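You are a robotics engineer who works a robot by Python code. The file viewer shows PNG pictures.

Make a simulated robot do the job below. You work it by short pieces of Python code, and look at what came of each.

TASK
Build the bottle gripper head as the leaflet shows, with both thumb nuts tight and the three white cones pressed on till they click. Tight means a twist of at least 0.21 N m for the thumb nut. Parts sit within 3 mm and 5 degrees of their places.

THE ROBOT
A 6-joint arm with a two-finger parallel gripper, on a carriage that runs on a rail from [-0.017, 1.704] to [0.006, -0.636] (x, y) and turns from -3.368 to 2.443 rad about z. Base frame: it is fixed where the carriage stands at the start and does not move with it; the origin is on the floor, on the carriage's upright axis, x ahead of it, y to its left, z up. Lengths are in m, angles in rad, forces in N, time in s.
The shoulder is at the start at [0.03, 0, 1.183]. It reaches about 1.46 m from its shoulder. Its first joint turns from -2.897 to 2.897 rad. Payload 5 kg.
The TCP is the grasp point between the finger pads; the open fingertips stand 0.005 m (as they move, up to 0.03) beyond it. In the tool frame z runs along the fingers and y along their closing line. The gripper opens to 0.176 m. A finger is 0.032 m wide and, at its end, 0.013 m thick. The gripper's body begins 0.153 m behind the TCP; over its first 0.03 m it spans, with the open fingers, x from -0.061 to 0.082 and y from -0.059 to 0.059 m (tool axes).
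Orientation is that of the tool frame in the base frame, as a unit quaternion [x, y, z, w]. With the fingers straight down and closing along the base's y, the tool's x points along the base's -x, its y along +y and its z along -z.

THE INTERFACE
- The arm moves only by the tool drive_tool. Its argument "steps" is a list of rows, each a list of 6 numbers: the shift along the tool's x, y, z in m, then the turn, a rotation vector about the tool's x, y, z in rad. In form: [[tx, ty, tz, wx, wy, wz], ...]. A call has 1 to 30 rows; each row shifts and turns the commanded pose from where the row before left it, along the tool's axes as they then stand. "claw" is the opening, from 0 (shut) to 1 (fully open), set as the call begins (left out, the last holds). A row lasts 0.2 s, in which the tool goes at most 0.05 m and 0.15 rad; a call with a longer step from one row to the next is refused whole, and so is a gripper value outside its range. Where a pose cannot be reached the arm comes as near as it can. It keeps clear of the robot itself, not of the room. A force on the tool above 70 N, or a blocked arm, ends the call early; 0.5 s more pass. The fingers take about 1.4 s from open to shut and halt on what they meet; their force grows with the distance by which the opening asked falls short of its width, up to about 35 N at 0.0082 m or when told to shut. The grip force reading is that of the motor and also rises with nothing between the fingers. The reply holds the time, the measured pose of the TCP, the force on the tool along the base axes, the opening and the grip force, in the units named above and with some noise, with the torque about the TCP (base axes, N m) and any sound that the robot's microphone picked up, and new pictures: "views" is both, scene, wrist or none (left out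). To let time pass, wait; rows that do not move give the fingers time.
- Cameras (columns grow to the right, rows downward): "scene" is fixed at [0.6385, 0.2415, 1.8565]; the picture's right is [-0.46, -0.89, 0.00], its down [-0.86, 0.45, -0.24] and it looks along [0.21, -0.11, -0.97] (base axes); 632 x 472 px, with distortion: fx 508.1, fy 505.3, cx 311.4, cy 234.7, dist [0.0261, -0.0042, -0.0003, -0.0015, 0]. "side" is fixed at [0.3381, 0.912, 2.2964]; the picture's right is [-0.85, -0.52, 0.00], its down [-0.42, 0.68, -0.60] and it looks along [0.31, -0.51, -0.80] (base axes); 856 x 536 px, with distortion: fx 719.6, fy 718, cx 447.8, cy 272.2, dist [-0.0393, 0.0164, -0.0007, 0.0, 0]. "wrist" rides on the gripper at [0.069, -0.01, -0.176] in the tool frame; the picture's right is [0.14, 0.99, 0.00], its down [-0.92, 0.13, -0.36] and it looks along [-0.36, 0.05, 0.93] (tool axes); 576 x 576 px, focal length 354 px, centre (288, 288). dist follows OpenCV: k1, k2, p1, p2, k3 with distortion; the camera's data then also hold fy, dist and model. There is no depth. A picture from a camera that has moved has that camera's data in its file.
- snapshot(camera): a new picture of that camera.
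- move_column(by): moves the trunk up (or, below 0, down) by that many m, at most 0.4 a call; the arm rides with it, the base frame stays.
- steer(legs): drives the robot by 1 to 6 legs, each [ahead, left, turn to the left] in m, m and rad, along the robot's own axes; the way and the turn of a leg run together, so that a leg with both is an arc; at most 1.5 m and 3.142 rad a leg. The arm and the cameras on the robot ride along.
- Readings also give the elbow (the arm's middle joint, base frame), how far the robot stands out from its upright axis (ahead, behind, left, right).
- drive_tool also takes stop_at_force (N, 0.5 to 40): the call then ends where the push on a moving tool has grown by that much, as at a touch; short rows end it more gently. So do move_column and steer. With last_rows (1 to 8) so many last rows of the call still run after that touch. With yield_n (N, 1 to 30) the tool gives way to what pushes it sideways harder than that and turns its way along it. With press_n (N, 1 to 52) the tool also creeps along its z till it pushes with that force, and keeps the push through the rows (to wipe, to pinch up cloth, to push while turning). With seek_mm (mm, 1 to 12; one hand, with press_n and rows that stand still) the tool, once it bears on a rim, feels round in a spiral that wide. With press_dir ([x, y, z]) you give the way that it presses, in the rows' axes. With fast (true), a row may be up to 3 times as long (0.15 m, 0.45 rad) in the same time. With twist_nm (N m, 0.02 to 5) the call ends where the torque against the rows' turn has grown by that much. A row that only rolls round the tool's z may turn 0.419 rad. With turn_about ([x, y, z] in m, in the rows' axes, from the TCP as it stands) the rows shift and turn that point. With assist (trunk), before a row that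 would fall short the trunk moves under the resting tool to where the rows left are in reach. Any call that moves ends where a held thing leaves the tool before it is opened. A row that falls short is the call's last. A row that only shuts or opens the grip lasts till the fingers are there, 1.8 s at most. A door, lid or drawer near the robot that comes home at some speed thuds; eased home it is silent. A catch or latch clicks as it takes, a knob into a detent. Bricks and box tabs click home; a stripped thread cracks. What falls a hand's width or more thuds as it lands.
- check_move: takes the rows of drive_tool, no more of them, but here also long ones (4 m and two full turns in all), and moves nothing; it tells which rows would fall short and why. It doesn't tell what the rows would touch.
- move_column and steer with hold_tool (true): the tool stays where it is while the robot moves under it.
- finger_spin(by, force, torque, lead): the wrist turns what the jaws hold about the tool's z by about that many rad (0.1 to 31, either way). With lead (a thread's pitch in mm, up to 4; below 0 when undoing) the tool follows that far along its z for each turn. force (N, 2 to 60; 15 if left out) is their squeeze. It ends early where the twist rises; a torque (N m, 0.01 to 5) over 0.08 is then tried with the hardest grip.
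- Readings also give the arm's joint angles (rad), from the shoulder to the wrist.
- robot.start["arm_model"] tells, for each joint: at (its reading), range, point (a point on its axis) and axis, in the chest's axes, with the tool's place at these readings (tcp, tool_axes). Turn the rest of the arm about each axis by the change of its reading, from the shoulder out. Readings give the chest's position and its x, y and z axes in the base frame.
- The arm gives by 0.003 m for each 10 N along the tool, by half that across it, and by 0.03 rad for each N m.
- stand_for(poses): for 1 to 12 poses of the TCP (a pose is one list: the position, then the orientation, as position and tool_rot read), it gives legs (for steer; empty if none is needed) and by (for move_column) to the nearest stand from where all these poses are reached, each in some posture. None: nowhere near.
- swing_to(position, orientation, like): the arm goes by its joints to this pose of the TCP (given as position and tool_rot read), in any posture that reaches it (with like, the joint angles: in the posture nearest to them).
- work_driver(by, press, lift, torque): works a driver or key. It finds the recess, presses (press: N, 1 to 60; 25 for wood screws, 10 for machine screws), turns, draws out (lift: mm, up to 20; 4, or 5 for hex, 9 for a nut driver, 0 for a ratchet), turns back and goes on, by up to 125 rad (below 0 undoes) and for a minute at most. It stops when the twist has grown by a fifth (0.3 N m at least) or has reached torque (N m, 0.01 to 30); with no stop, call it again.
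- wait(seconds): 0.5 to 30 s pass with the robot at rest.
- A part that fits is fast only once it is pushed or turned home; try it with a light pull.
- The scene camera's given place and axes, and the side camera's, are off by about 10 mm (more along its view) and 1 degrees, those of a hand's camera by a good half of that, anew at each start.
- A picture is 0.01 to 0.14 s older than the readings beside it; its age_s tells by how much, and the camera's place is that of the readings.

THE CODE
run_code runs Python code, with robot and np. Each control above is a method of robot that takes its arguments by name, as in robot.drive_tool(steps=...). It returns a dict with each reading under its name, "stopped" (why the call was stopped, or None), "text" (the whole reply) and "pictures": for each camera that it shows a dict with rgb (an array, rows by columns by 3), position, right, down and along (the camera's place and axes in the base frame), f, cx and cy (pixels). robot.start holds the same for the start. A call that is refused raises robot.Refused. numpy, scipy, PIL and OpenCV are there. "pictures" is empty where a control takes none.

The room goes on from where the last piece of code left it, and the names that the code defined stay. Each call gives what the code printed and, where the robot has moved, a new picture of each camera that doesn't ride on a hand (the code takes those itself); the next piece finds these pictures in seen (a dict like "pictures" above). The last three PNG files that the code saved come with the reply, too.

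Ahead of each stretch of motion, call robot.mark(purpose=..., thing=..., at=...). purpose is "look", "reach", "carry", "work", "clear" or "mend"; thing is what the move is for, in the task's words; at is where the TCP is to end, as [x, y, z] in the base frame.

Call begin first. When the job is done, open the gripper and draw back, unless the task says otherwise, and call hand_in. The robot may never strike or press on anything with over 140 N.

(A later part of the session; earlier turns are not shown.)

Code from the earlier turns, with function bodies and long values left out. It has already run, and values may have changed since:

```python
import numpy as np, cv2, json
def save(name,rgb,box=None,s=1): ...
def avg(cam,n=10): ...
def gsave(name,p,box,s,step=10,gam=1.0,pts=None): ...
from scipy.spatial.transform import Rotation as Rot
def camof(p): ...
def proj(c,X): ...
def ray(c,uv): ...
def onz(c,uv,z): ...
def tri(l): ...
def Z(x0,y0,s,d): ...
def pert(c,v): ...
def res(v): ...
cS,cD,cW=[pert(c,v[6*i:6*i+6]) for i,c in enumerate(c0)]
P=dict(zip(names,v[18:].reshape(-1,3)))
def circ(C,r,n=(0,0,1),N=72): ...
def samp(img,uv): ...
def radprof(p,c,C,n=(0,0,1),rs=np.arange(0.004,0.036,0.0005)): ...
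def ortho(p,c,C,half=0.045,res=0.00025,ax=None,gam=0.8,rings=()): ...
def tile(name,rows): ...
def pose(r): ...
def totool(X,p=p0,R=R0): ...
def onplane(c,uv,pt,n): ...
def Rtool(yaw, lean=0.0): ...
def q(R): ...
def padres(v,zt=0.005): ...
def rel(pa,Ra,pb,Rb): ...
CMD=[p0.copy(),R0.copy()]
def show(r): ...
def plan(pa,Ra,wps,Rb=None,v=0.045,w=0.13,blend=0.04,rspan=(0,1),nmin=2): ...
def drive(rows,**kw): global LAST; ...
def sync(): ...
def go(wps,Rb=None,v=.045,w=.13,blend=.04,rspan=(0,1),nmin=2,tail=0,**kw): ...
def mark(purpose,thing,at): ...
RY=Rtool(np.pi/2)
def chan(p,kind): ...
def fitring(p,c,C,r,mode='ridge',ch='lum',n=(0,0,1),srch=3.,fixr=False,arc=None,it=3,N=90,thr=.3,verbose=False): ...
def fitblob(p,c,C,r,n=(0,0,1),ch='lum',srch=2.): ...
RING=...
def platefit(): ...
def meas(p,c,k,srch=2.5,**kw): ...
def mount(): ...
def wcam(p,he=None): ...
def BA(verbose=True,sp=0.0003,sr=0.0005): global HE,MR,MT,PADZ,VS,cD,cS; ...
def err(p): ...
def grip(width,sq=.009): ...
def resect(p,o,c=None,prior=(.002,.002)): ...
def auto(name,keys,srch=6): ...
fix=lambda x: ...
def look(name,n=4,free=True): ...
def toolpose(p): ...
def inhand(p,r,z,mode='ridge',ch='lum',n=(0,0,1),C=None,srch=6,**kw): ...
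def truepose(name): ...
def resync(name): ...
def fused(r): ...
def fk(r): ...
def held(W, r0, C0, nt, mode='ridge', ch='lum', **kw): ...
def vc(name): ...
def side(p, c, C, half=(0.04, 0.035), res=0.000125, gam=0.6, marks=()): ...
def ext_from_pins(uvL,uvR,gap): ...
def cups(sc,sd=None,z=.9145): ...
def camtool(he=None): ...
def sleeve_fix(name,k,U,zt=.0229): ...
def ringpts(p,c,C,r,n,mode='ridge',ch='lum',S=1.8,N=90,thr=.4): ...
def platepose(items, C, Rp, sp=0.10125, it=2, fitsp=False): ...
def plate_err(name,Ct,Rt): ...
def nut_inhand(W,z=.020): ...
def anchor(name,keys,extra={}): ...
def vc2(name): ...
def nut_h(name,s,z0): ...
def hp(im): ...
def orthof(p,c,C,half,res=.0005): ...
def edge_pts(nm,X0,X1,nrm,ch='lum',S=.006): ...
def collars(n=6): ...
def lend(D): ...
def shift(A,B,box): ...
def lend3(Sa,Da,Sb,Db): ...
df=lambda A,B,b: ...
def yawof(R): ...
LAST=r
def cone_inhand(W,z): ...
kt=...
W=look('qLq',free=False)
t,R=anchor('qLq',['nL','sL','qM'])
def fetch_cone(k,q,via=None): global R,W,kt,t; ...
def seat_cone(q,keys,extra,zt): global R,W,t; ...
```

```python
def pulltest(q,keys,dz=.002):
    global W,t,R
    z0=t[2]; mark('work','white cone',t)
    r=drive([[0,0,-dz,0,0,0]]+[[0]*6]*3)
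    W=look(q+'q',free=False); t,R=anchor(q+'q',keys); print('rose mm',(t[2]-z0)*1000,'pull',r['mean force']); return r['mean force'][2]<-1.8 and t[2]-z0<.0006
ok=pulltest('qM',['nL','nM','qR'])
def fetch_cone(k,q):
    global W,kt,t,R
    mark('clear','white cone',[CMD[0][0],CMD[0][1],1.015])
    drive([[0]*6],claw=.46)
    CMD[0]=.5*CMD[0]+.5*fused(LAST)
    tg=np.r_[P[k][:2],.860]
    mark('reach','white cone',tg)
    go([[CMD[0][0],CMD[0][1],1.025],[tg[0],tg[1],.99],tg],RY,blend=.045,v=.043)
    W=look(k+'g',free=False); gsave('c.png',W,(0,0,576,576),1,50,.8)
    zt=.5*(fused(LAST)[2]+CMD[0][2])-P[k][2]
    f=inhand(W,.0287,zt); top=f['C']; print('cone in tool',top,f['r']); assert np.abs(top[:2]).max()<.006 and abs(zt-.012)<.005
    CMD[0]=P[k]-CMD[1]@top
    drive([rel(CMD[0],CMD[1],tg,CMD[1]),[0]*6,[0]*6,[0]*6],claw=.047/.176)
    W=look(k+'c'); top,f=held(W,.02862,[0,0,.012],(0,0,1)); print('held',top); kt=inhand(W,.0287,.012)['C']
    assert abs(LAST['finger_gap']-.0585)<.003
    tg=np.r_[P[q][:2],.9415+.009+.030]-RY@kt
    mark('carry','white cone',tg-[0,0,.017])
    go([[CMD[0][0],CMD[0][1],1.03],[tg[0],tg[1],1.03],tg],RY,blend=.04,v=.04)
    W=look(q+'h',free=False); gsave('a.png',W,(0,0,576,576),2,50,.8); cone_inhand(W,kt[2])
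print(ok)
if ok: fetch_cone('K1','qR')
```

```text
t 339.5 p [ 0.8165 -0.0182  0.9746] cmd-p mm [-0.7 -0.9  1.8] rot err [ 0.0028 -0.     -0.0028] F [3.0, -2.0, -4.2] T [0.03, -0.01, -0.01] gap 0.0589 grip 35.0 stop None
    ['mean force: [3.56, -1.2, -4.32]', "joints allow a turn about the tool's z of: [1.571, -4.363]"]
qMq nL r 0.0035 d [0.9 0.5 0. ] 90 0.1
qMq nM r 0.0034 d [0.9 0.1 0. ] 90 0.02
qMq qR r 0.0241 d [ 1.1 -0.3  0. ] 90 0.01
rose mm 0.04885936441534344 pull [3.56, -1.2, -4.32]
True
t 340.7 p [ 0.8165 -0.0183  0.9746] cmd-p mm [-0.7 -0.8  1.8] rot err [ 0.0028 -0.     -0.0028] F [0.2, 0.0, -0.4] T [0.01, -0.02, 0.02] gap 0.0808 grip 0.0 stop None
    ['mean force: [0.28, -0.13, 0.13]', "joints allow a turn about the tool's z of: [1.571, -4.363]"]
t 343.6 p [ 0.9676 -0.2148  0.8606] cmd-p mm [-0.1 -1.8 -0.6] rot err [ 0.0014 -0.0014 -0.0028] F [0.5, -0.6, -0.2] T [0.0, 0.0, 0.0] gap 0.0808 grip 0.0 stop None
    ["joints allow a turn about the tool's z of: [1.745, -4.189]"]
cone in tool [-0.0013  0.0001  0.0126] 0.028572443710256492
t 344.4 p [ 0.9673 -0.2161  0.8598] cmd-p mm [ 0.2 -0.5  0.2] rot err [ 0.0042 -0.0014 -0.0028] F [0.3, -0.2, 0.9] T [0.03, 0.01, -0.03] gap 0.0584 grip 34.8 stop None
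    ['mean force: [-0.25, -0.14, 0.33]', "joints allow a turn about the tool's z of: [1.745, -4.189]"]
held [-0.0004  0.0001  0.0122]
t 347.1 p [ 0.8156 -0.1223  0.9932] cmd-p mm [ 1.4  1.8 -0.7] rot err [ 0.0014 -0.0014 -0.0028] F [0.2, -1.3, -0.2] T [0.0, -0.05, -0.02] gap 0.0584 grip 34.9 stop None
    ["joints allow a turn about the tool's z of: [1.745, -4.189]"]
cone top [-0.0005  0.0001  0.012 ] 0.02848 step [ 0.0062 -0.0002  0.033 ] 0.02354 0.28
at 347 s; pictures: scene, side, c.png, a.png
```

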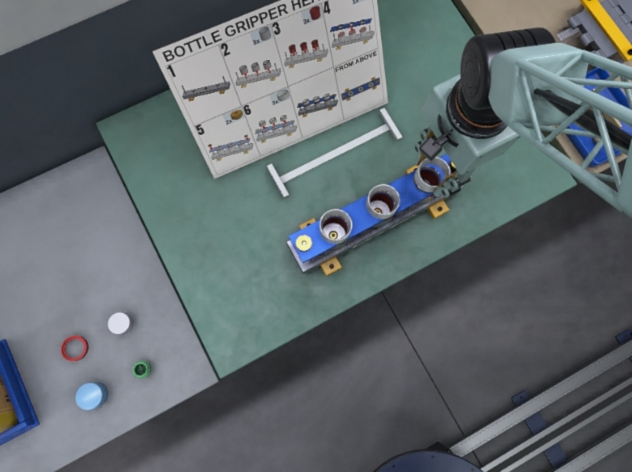

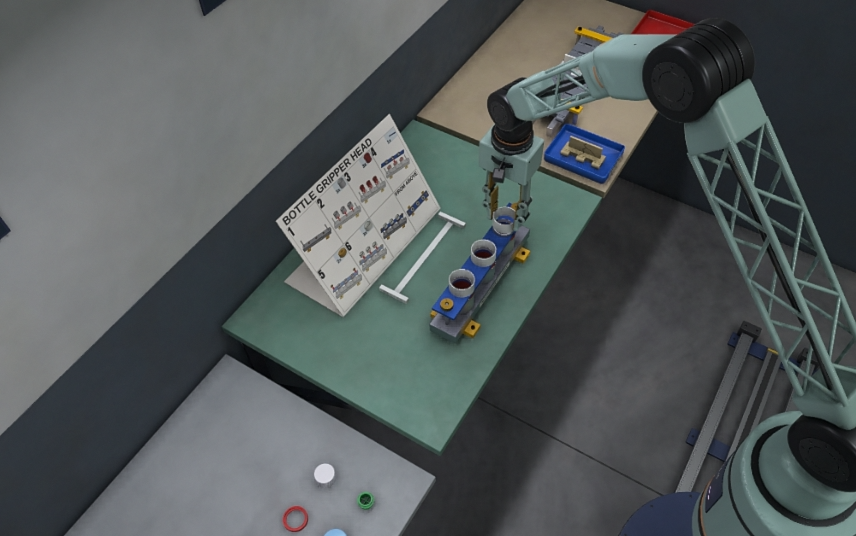

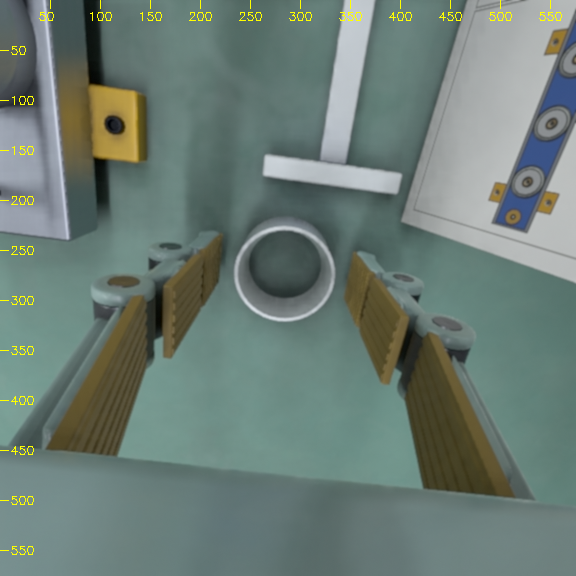

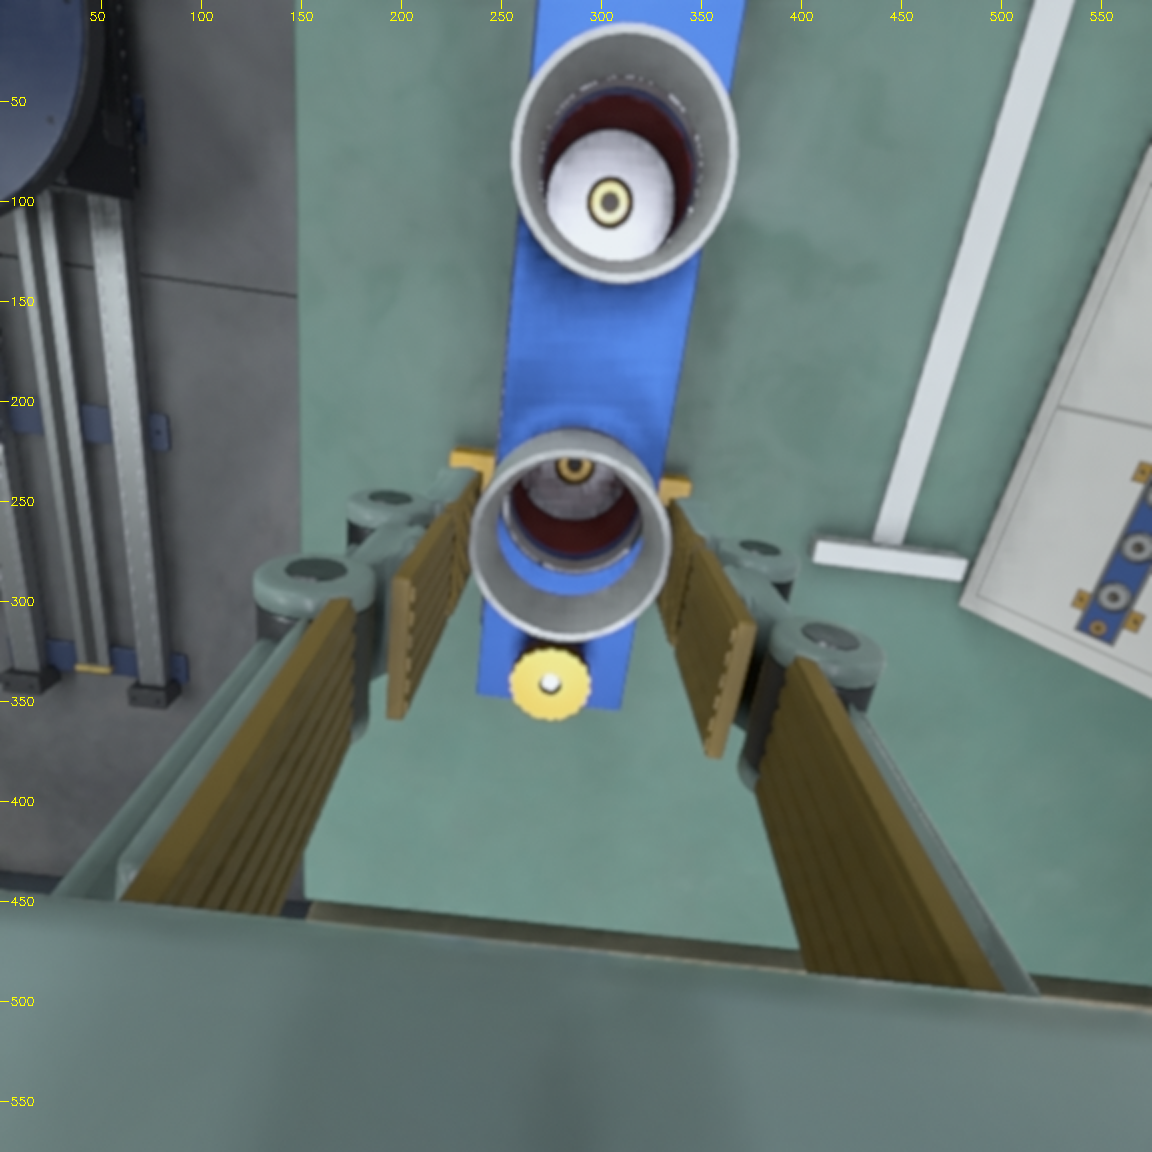

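```python
P['TM']=np.r_[P['qM'][:2],.9635]; RING['TM']=(.0287,'ridge','lum')
r=seat_cone('qR',['nM','nR','sR'],Z(0,0,2,dict(lBR=(960,603))),.012)
if 'snap' in r['text']: print(pulltest('qR',['nM','nR','sR']))
```

```text
qRh nM r 0.0035 d [ 0.8 -0.   0. ] 90 0.01
qRh nR r 0.0033 d [ 0.7 -0.6  0. ] 90 0.1
qRh sR r 0.003 d [ 0.6 -1.4  0. ] 67 0.06
collar arc [ 0.8172 -0.1202  0.9415] [ 0.8171 -0.1208  0.9415]
tcp [ 0.816  -0.1222  0.9926] cone bottom [ 0.816  -0.1227  0.9506] offset [0.0011 0.0019] [-0.0023  0.0021  0.0002]
t 349.6 p [ 0.8168 -0.1199  0.9751] cmd-p mm [ 0.3 -0.3 -4.8] rot err [ 0.0028 -0.     -0.0028] F [-0.6, -0.4, 0.0] T [0.0, -0.06, -0.01] gap 0.0584 grip 34.6 stop stopped in row 9: the force on the tool changed by as much as was asked; the commanded pose now lies on the row's line, as far along as the tool got
    ["joints allow a turn about the tool's z of: [1.745, -4.189]", 'heard: snap', "stopped in row 9: the force on the tool changed by as much as was asked; the commanded pose now lies on the row's line, as far along as the tool got"]
qRd nM r 0.0035 d [0.1 0.1 0. ] 90 0.1
qRd nR r 0.0033 d [ 0.2 -0.1  0. ] 90 0.01
qRd sR r 0.0031 d [ 0.3 -0.6  0. ] 88 0.16
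[ 0.8171 -0.1199  0.9751] cone bottom [ 0.8172 -0.1205  0.9331]
t 350.5 p [ 0.8168 -0.1198  0.9751] cmd-p mm [ 0.3 -0.1  2. ] rot err [ 0.0028 -0.     -0.0028] F [3.1, -2.4, -5.6] T [-0.04, -0.06, 0.04] gap 0.0584 grip 34.6 stop None
    ['mean force: [1.82, -1.99, -4.88]', "joints allow a turn about the tool's z of: [1.745, -4.189]"]
qRq nM r 0.0035 d [0.2 0.  0. ] 90 0.0
qRq nR r 0.0033 d [ 0.3 -0.1  0. ] 90 0.02
qRq sR r 0.0031 d [ 0.3 -0.6  0. ] 86 0.12
rose mm 0.013150947723916673 pull [1.82, -1.99, -4.88]
True
at 351 s; pictures: scene, side, b.png
```

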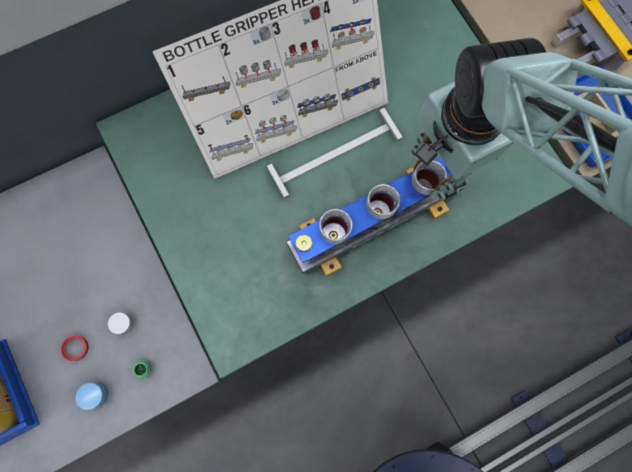

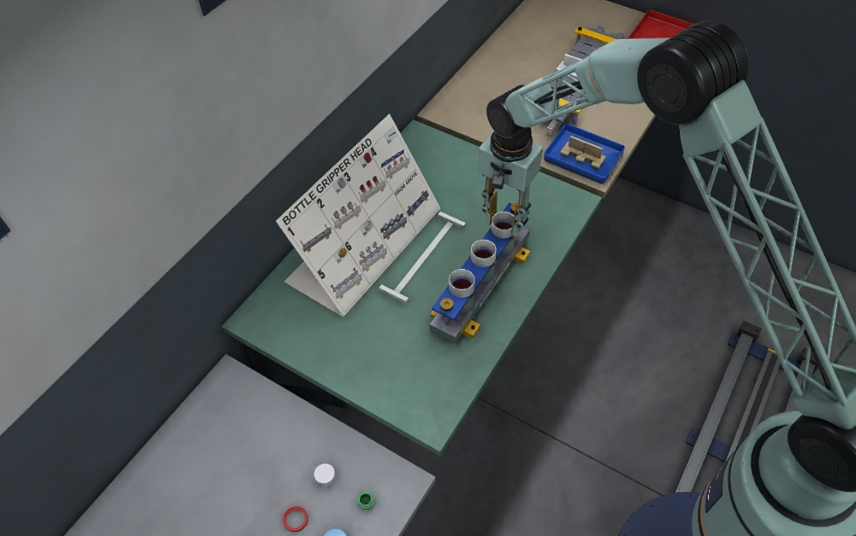

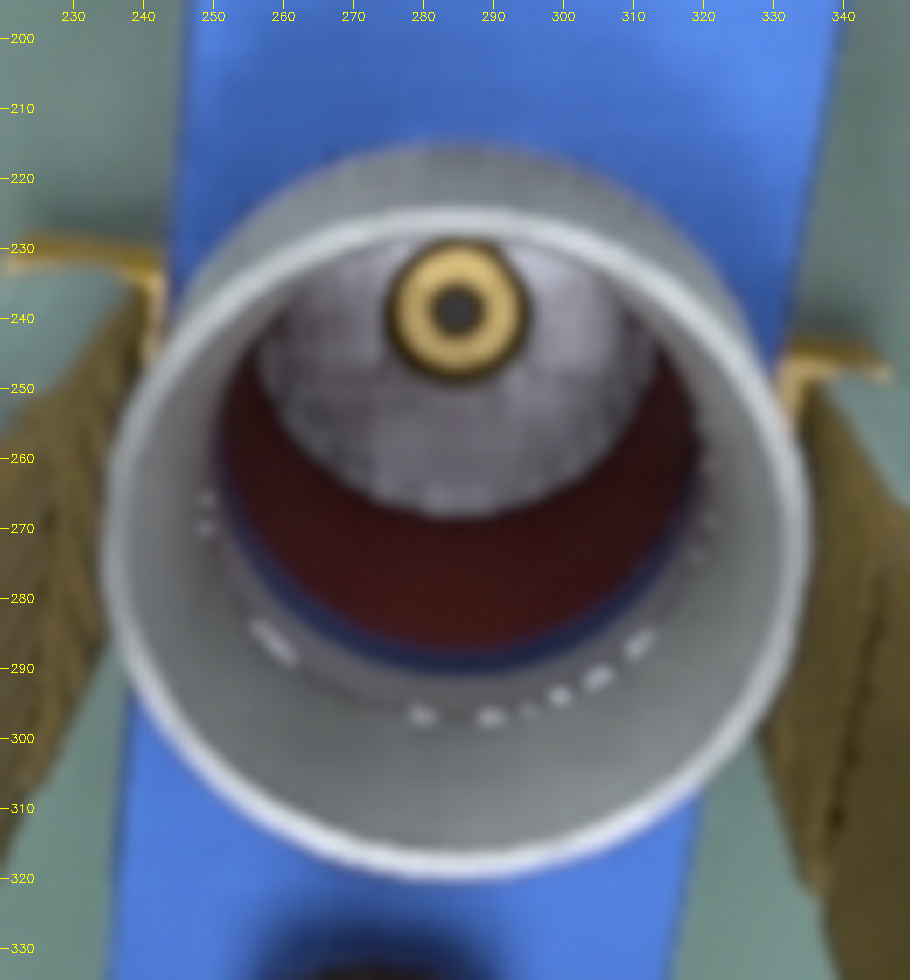

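```python
CMD[0]=t+[0,0,.002]
end=[.68,-.19,1.12]
mark('clear','bottle gripper head',end)
drive([[0]*6],claw=.5)
go([[t[0],t[1],1.06],end],RY,blend=.05,claw=1.0)
SE,DE=avg('scene',8),avg('side',8)
for k in 'LMR':
    C=np.r_[P['q'+k][:2],.9635]; f=fitring(SE,cS,C,.0287,'ridge','lum',srch=2); g=fitring(DE,cD,C,.0287,'ridge','lum',srch=2)
    X=tri([(cS,f['uv']),(cD,g['uv'])]); print('cone',k,X,'off nipple mm',((X-P['n'+k])[:2]*1000).round(1))
for k in 'LR':
    f=fitring(SE,cS,P['s'+k],.0149,'in','yel',srch=2); print('nut',k,f['C'],P['s'+k])
gsave('a.png',DE,(270,160,590,360),4,0,.8); gsave('b.png',SE,(200,90,500,300),4,0,1)
WE=look('end',free=False); gsave('c.png',WE,(0,0,576,576),2,0,.8)
```

```text
t 351.7 p [ 0.8168 -0.1199  0.9751] cmd-p mm [ 0.3 -0.   2. ] rot err [ 0.0028 -0.     -0.0028] F [-0.1, -0.8, 0.3] T [-0.01, 0.01, 0.0] gap 0.0882 grip 0.2 stop None
    ['mean force: [-0.28, 0.06, -0.17]', "joints allow a turn about the tool's z of: [1.745, -4.189]"]
t 353.7 p [ 0.6803 -0.1892  1.1212] cmd-p mm [-0.3 -0.8 -1.2] rot err [ 0.      0.0085 -0.0014] F [1.0, 0.9, 0.9] T [0.01, -0.03, 0.01] gap 0.176 grip 0.1 stop None
    ["joints allow a turn about the tool's z of: [1.92, -4.014]"]
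cone L [0.8144 0.0824 0.9629] off nipple mm [-0.2  0.4]
cone M [ 0.8158 -0.0194  0.962 ] off nipple mm [0.1 0.1]
cone R [ 0.817  -0.1205  0.9627] off nipple mm [0.3 0.4]
nut L [0.814  0.1484 0.9451] [0.8137 0.1483 0.9451]
nut R [ 0.817  -0.1878  0.9454] [ 0.8174 -0.1878  0.9454]
at 354 s; pictures: scene, side, a.png, b.png, c.png
```

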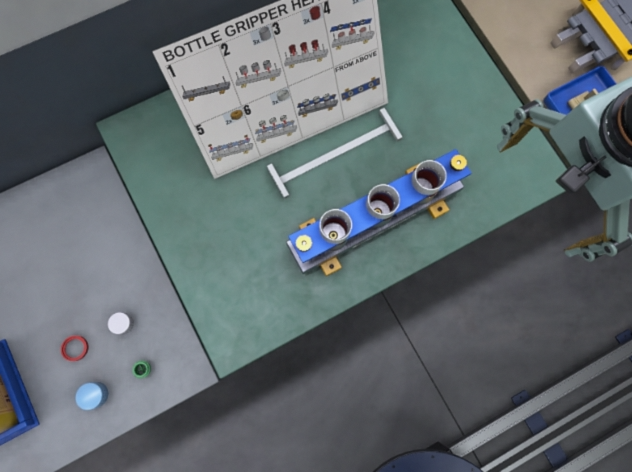

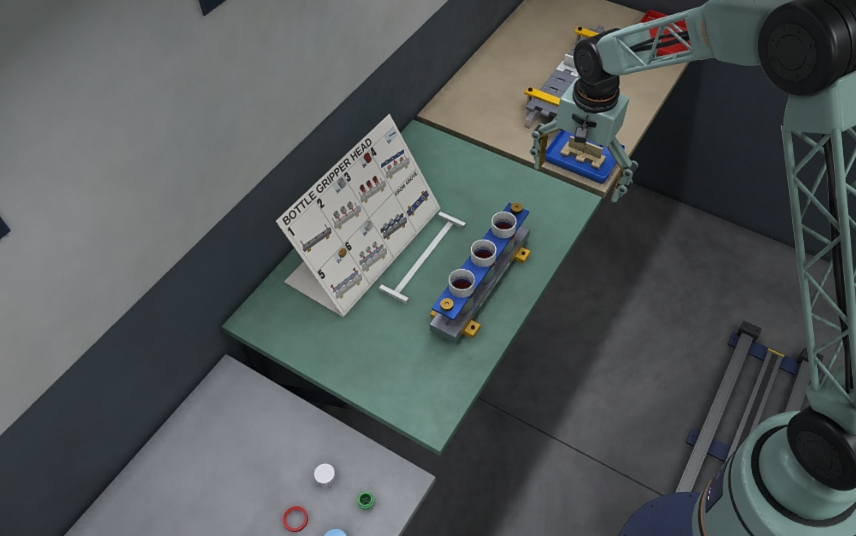

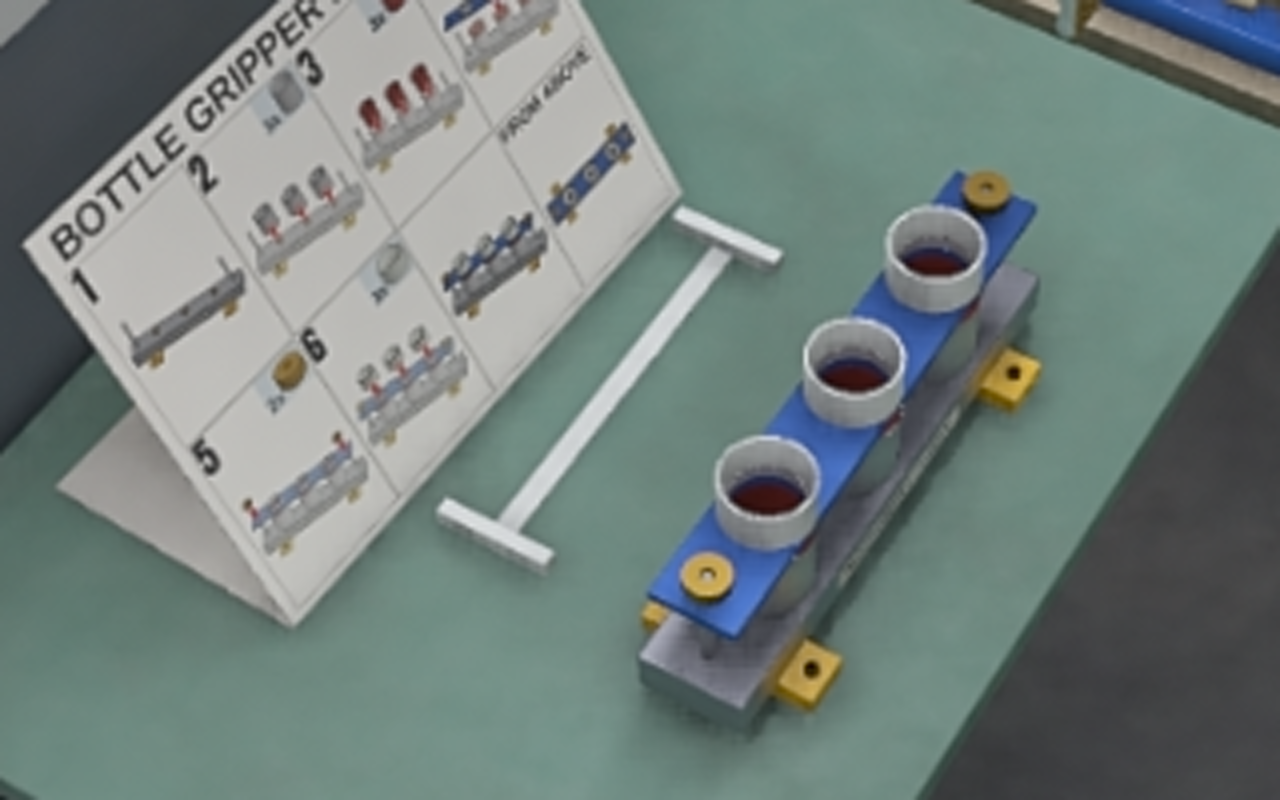

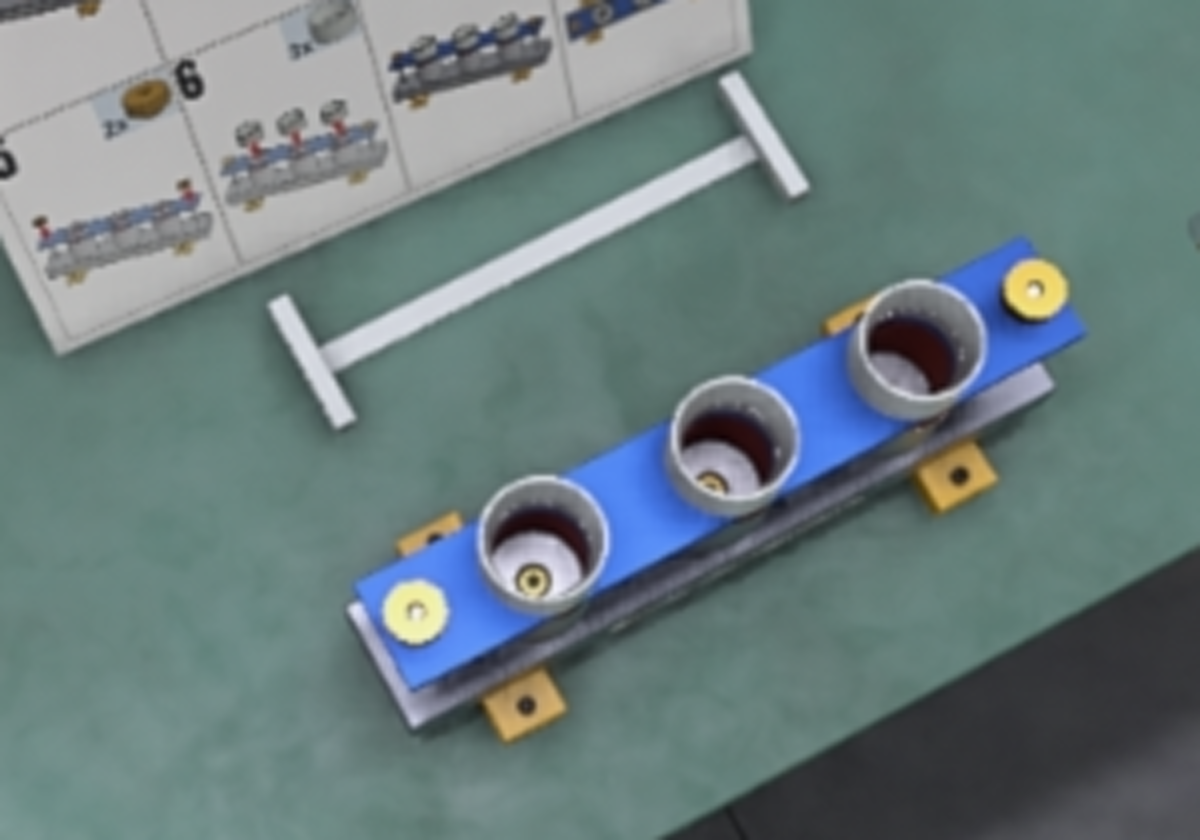

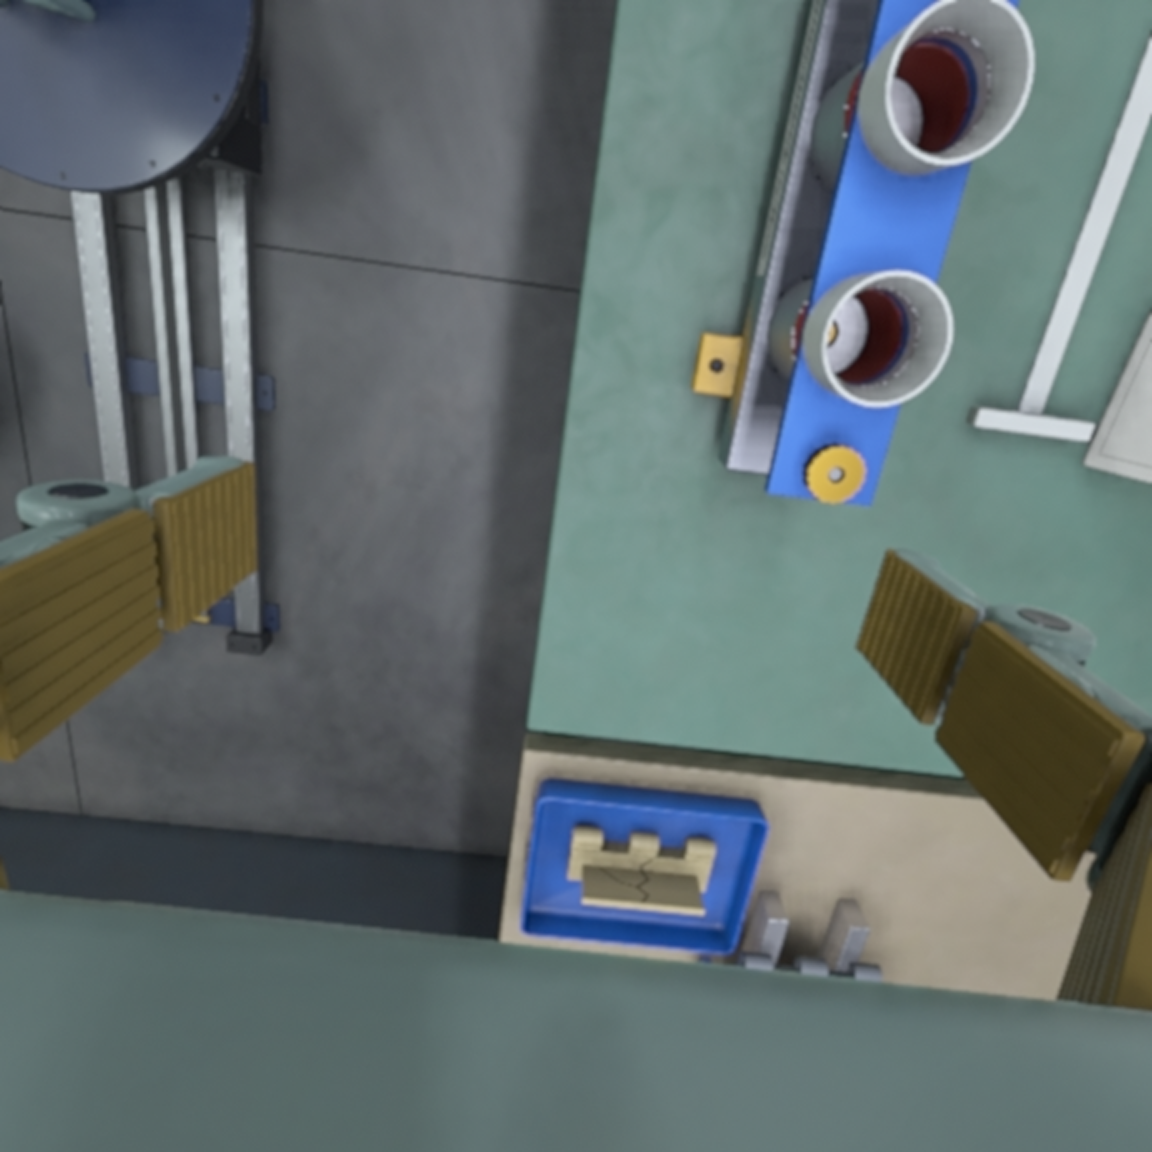

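Request:
hand_in()

```text
Handed in.
```

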